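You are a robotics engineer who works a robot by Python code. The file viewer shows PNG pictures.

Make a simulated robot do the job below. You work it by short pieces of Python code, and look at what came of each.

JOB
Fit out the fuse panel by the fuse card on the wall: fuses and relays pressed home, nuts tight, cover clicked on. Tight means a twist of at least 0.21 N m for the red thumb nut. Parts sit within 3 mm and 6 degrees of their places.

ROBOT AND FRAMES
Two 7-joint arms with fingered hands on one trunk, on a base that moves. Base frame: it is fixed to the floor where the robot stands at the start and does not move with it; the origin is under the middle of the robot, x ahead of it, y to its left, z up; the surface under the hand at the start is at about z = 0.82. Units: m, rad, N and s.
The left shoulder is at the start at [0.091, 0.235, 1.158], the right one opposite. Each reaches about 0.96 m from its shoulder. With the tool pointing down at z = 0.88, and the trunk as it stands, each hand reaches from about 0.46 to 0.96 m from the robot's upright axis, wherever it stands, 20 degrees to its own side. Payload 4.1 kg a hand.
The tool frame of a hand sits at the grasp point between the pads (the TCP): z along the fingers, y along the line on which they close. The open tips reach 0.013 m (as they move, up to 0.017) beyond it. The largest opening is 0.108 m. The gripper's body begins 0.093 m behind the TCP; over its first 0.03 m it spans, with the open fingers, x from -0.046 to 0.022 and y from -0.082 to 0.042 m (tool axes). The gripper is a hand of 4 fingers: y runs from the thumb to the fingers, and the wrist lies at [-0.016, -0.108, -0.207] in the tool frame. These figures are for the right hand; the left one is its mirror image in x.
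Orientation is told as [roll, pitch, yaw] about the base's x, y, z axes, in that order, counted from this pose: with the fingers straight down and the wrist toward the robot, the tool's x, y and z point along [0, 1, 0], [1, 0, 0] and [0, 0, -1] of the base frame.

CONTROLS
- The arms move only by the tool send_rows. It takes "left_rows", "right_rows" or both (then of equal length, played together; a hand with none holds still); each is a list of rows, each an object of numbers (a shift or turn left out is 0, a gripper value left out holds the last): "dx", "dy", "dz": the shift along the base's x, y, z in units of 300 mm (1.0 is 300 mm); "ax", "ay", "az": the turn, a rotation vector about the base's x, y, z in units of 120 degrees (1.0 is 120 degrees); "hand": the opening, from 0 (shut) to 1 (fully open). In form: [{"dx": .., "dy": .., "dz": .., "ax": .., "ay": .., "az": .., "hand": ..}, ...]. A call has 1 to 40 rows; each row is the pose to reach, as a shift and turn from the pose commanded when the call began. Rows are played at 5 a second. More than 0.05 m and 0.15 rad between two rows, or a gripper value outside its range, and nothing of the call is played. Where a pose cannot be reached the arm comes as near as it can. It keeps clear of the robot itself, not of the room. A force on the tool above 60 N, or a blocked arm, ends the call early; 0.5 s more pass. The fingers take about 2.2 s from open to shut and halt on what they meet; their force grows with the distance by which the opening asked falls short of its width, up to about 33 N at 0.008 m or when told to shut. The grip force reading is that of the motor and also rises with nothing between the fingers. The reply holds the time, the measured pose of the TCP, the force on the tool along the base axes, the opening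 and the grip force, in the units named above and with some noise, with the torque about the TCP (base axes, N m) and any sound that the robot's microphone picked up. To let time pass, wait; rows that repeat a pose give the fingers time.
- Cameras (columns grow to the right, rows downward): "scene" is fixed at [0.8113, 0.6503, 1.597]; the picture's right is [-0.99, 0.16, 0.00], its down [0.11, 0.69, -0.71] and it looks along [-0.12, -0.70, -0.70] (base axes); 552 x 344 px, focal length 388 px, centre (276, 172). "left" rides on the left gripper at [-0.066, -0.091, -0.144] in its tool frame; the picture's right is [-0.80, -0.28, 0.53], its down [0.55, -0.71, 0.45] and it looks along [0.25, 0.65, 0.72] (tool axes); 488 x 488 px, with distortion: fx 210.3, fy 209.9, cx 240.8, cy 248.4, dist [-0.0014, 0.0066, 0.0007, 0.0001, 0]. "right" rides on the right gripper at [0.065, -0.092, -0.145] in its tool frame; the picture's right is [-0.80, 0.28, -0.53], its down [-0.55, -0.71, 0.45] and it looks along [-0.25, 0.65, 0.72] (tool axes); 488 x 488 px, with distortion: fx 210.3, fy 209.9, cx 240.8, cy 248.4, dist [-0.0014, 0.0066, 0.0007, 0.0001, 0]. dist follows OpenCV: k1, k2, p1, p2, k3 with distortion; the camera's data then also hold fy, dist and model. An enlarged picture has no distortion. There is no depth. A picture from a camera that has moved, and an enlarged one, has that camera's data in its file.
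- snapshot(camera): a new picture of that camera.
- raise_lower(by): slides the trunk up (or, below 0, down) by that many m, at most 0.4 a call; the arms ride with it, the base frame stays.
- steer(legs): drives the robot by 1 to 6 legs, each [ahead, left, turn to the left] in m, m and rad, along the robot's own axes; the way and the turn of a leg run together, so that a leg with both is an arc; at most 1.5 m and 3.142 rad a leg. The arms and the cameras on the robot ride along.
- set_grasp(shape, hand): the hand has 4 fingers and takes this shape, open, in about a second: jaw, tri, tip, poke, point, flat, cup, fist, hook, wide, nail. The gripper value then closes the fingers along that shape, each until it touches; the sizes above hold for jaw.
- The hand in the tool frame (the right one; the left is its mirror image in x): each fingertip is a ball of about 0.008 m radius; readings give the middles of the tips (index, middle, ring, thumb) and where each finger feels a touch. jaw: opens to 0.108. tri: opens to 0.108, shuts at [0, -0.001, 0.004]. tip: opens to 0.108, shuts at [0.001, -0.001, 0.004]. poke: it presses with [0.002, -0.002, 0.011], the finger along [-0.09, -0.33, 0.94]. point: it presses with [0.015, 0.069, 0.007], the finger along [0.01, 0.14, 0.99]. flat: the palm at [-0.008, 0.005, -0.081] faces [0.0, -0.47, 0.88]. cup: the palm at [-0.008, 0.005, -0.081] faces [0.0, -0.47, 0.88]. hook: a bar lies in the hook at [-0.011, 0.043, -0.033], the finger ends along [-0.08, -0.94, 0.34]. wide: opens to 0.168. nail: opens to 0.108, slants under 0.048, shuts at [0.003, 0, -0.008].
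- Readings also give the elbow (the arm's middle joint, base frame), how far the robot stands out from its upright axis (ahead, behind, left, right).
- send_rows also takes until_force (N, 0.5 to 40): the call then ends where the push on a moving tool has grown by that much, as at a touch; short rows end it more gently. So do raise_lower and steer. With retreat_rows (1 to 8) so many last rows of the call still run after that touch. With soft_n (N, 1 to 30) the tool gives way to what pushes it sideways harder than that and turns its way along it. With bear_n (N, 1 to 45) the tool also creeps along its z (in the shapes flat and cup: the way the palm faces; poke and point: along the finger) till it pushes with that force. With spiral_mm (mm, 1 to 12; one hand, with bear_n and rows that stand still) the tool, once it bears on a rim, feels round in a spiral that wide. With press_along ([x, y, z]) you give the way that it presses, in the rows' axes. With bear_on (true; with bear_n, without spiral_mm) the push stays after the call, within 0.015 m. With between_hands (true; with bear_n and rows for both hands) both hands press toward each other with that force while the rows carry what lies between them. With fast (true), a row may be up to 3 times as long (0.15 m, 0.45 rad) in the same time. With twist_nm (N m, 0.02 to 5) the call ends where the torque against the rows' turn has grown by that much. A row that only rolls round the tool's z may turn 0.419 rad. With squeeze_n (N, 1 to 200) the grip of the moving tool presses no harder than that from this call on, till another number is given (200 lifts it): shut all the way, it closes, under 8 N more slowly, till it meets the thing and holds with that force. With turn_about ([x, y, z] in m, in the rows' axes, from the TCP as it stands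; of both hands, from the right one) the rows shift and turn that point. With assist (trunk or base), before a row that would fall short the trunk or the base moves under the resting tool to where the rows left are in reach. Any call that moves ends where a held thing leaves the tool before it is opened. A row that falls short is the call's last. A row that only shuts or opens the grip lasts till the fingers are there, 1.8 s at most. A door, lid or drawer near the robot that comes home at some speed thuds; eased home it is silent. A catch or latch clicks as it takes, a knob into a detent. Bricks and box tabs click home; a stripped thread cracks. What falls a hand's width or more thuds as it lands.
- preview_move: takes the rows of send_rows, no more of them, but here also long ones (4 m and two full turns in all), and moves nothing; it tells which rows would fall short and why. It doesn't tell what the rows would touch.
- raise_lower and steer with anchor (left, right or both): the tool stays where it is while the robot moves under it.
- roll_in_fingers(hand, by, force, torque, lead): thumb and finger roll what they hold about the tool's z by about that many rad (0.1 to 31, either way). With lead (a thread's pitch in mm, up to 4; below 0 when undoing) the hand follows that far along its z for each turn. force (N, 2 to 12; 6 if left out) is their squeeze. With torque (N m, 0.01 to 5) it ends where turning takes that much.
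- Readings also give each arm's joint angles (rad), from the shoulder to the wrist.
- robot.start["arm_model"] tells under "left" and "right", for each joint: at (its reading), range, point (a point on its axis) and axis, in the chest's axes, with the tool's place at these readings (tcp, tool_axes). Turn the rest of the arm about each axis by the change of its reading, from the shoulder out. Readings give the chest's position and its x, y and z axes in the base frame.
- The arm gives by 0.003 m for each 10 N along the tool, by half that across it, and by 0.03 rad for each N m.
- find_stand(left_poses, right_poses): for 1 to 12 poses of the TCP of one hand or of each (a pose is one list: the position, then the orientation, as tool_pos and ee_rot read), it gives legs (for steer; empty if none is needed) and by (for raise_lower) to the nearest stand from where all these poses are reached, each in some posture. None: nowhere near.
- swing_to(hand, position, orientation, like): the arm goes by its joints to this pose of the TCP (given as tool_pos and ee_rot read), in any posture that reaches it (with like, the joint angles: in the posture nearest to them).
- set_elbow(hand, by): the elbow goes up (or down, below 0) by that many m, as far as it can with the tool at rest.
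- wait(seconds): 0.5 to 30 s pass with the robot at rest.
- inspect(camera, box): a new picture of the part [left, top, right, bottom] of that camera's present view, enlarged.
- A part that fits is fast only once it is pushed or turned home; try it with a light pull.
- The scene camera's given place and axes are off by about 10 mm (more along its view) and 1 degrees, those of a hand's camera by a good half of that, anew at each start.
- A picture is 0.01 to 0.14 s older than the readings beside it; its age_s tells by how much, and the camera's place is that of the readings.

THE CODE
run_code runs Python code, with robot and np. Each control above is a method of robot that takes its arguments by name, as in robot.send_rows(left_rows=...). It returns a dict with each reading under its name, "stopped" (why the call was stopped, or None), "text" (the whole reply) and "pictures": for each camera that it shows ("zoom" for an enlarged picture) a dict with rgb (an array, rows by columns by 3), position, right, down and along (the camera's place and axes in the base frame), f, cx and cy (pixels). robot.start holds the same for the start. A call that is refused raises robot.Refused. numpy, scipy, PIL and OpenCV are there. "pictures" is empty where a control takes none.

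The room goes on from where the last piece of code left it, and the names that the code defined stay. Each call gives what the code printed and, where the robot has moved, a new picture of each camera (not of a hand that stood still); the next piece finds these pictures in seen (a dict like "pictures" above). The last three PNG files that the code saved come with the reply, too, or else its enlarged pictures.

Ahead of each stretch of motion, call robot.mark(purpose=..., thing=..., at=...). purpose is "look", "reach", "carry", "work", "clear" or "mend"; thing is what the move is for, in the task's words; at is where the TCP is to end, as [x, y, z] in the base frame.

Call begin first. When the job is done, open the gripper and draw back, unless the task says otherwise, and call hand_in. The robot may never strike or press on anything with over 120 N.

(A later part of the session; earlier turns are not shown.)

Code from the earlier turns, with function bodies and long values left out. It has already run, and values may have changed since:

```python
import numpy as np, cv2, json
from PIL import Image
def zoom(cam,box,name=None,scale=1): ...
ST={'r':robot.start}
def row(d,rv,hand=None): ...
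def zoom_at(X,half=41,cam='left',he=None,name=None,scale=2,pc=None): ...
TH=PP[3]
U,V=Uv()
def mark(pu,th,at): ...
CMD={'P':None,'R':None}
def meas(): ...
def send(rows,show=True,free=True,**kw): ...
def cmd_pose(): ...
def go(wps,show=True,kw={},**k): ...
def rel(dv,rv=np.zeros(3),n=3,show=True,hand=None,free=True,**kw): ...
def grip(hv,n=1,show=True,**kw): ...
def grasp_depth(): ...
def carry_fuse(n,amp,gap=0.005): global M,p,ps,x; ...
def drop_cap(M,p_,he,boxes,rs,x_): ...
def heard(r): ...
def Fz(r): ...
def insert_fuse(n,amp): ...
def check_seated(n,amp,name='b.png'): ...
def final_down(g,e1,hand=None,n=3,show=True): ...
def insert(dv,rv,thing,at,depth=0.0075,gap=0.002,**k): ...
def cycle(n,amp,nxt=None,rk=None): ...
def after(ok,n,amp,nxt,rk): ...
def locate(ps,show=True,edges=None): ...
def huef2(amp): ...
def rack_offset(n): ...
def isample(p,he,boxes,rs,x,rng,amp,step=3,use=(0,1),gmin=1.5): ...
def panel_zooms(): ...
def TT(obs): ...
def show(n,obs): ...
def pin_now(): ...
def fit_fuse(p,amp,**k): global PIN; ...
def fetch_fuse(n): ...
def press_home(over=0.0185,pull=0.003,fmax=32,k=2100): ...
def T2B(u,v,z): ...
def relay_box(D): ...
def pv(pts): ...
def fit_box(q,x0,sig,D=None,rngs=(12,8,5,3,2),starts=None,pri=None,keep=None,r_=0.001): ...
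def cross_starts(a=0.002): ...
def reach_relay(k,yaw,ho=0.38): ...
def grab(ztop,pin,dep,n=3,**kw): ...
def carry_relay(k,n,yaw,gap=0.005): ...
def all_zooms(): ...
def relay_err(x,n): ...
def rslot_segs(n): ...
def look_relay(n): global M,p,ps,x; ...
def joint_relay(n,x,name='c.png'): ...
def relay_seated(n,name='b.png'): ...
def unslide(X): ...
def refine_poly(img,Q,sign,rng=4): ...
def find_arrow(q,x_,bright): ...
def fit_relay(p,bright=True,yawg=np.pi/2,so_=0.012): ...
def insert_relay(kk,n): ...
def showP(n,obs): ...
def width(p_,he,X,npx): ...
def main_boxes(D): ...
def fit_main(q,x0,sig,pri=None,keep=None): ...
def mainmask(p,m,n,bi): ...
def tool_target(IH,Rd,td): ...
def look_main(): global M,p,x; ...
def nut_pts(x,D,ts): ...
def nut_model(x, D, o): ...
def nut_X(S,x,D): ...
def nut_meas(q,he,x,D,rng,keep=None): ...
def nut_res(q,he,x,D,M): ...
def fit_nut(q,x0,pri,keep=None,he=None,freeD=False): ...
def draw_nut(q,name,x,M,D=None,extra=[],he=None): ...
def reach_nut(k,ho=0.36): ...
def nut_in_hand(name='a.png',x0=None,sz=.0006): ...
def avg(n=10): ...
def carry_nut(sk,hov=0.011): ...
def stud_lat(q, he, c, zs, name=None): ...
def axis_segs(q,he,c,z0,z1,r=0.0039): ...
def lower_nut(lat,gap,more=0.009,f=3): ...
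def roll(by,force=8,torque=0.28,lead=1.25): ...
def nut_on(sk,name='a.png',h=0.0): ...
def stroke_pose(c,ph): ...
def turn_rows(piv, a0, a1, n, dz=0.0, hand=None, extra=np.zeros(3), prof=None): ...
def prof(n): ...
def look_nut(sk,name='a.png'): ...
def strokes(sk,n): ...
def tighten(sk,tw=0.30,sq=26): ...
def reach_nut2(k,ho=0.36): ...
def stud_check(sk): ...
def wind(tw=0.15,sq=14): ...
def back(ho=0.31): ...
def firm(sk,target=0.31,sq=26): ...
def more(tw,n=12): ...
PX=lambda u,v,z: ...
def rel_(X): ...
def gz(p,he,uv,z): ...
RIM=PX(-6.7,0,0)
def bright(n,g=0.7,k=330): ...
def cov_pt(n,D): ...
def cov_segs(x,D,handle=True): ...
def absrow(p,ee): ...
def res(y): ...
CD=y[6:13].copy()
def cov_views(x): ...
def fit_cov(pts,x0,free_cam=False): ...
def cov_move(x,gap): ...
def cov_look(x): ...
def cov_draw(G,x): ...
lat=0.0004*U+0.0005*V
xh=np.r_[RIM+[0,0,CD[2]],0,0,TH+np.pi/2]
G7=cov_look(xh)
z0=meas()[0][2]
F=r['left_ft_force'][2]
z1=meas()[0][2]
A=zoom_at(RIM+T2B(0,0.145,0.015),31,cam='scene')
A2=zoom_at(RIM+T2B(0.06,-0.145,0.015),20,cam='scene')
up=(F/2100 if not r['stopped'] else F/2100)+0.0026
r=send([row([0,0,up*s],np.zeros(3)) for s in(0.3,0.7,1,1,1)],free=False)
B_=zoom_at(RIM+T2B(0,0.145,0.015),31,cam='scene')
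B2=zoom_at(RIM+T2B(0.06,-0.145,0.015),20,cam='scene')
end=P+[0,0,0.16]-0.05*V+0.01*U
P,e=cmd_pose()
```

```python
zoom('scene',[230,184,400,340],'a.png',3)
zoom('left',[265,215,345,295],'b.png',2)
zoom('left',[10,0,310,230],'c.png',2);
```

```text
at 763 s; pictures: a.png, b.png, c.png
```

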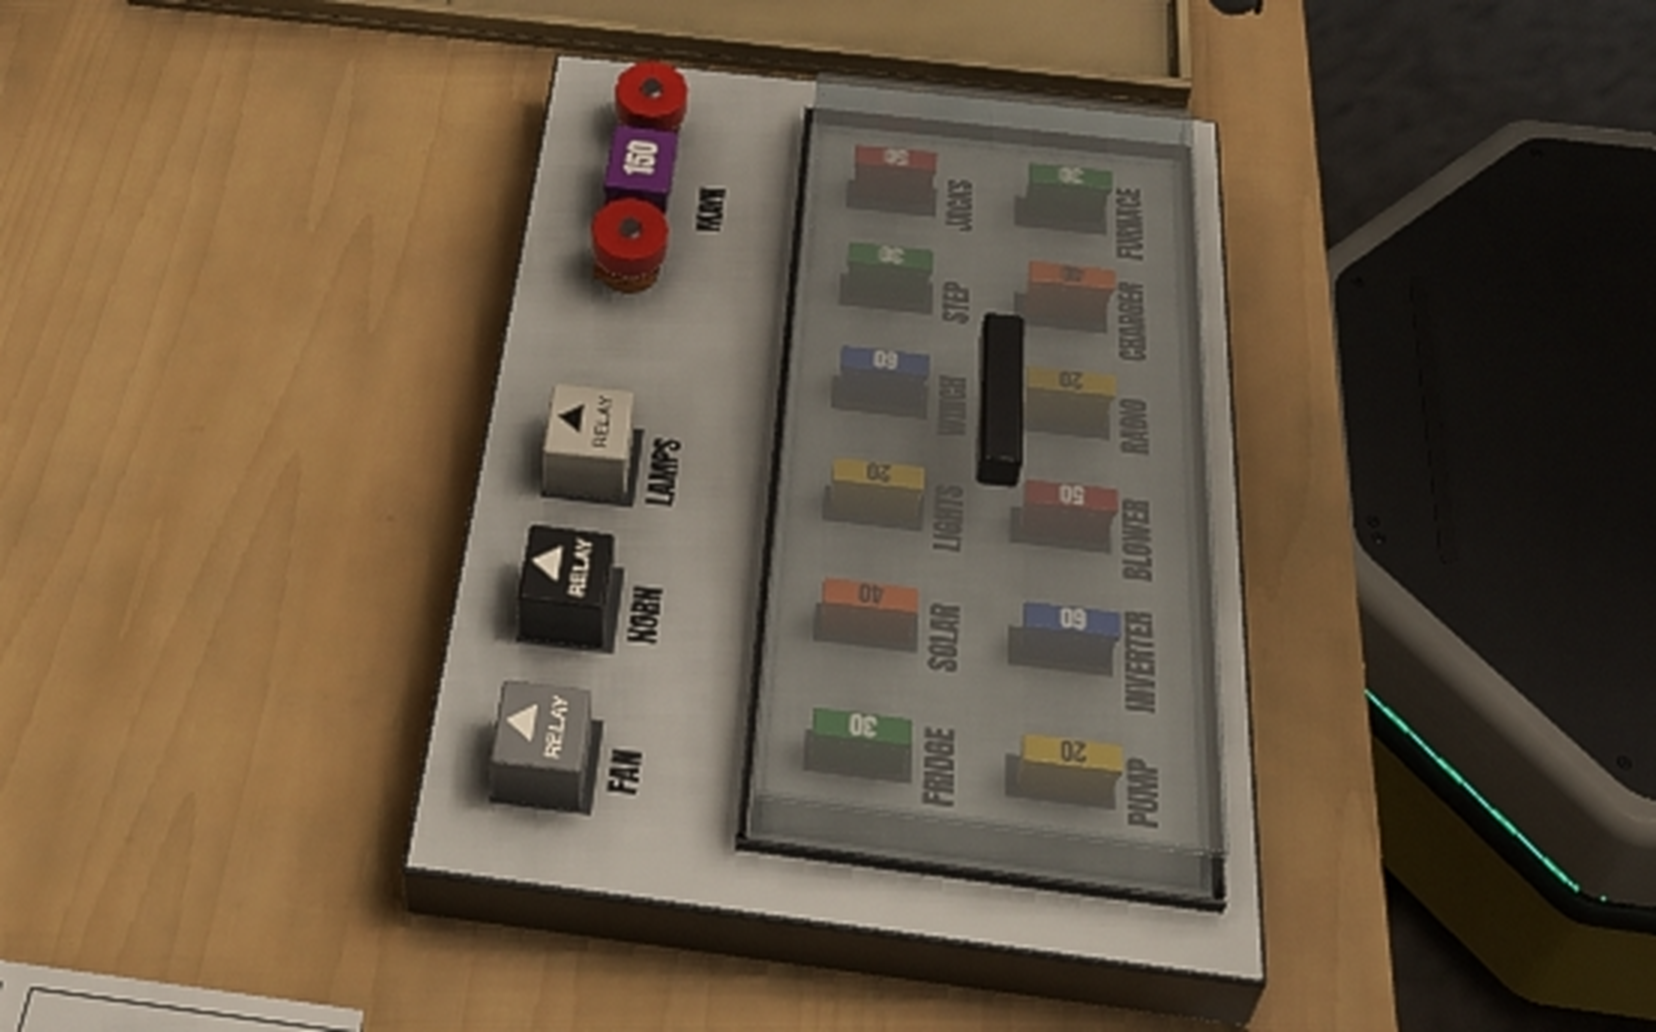

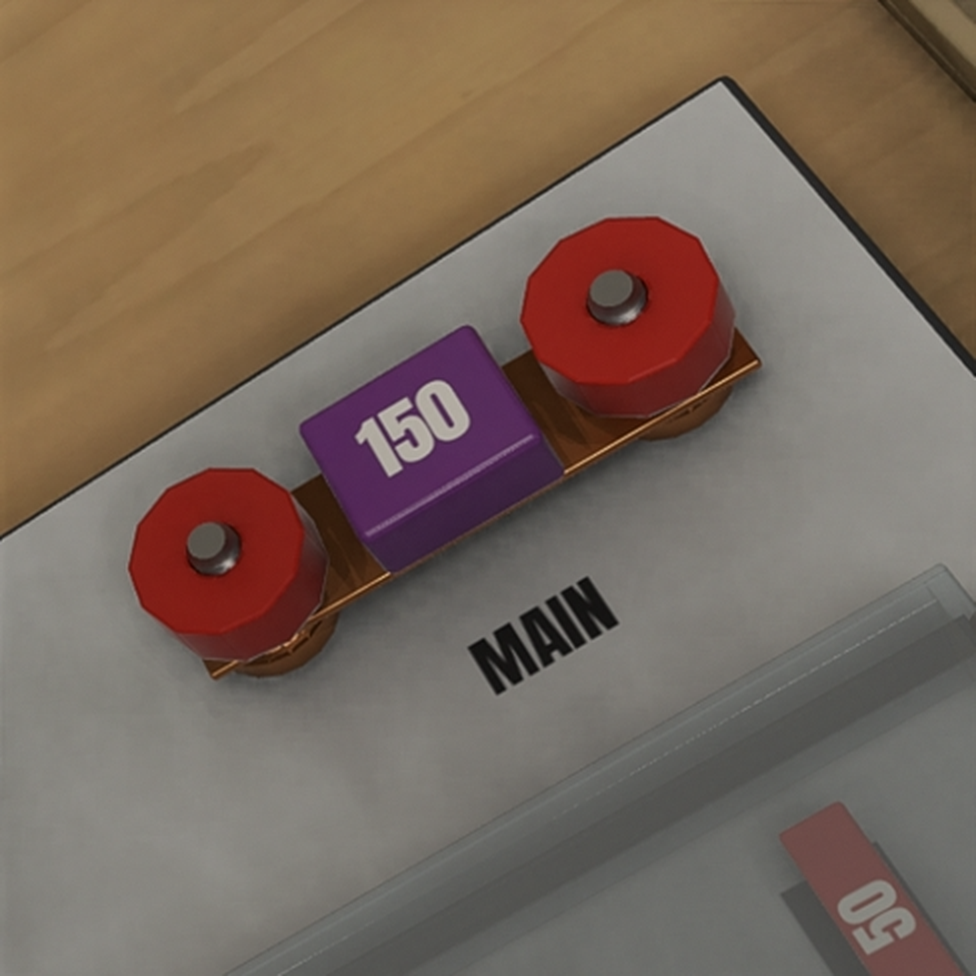

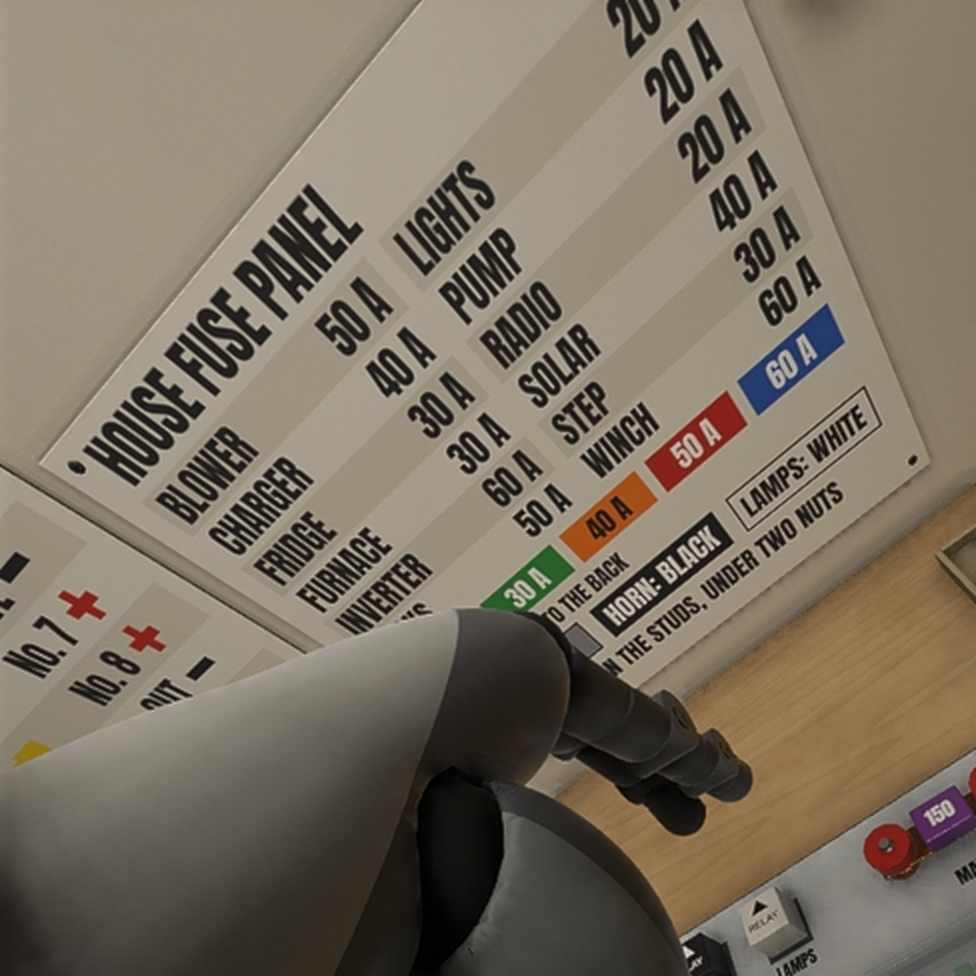

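Request:
hand_in()

```text
Handed in.
```

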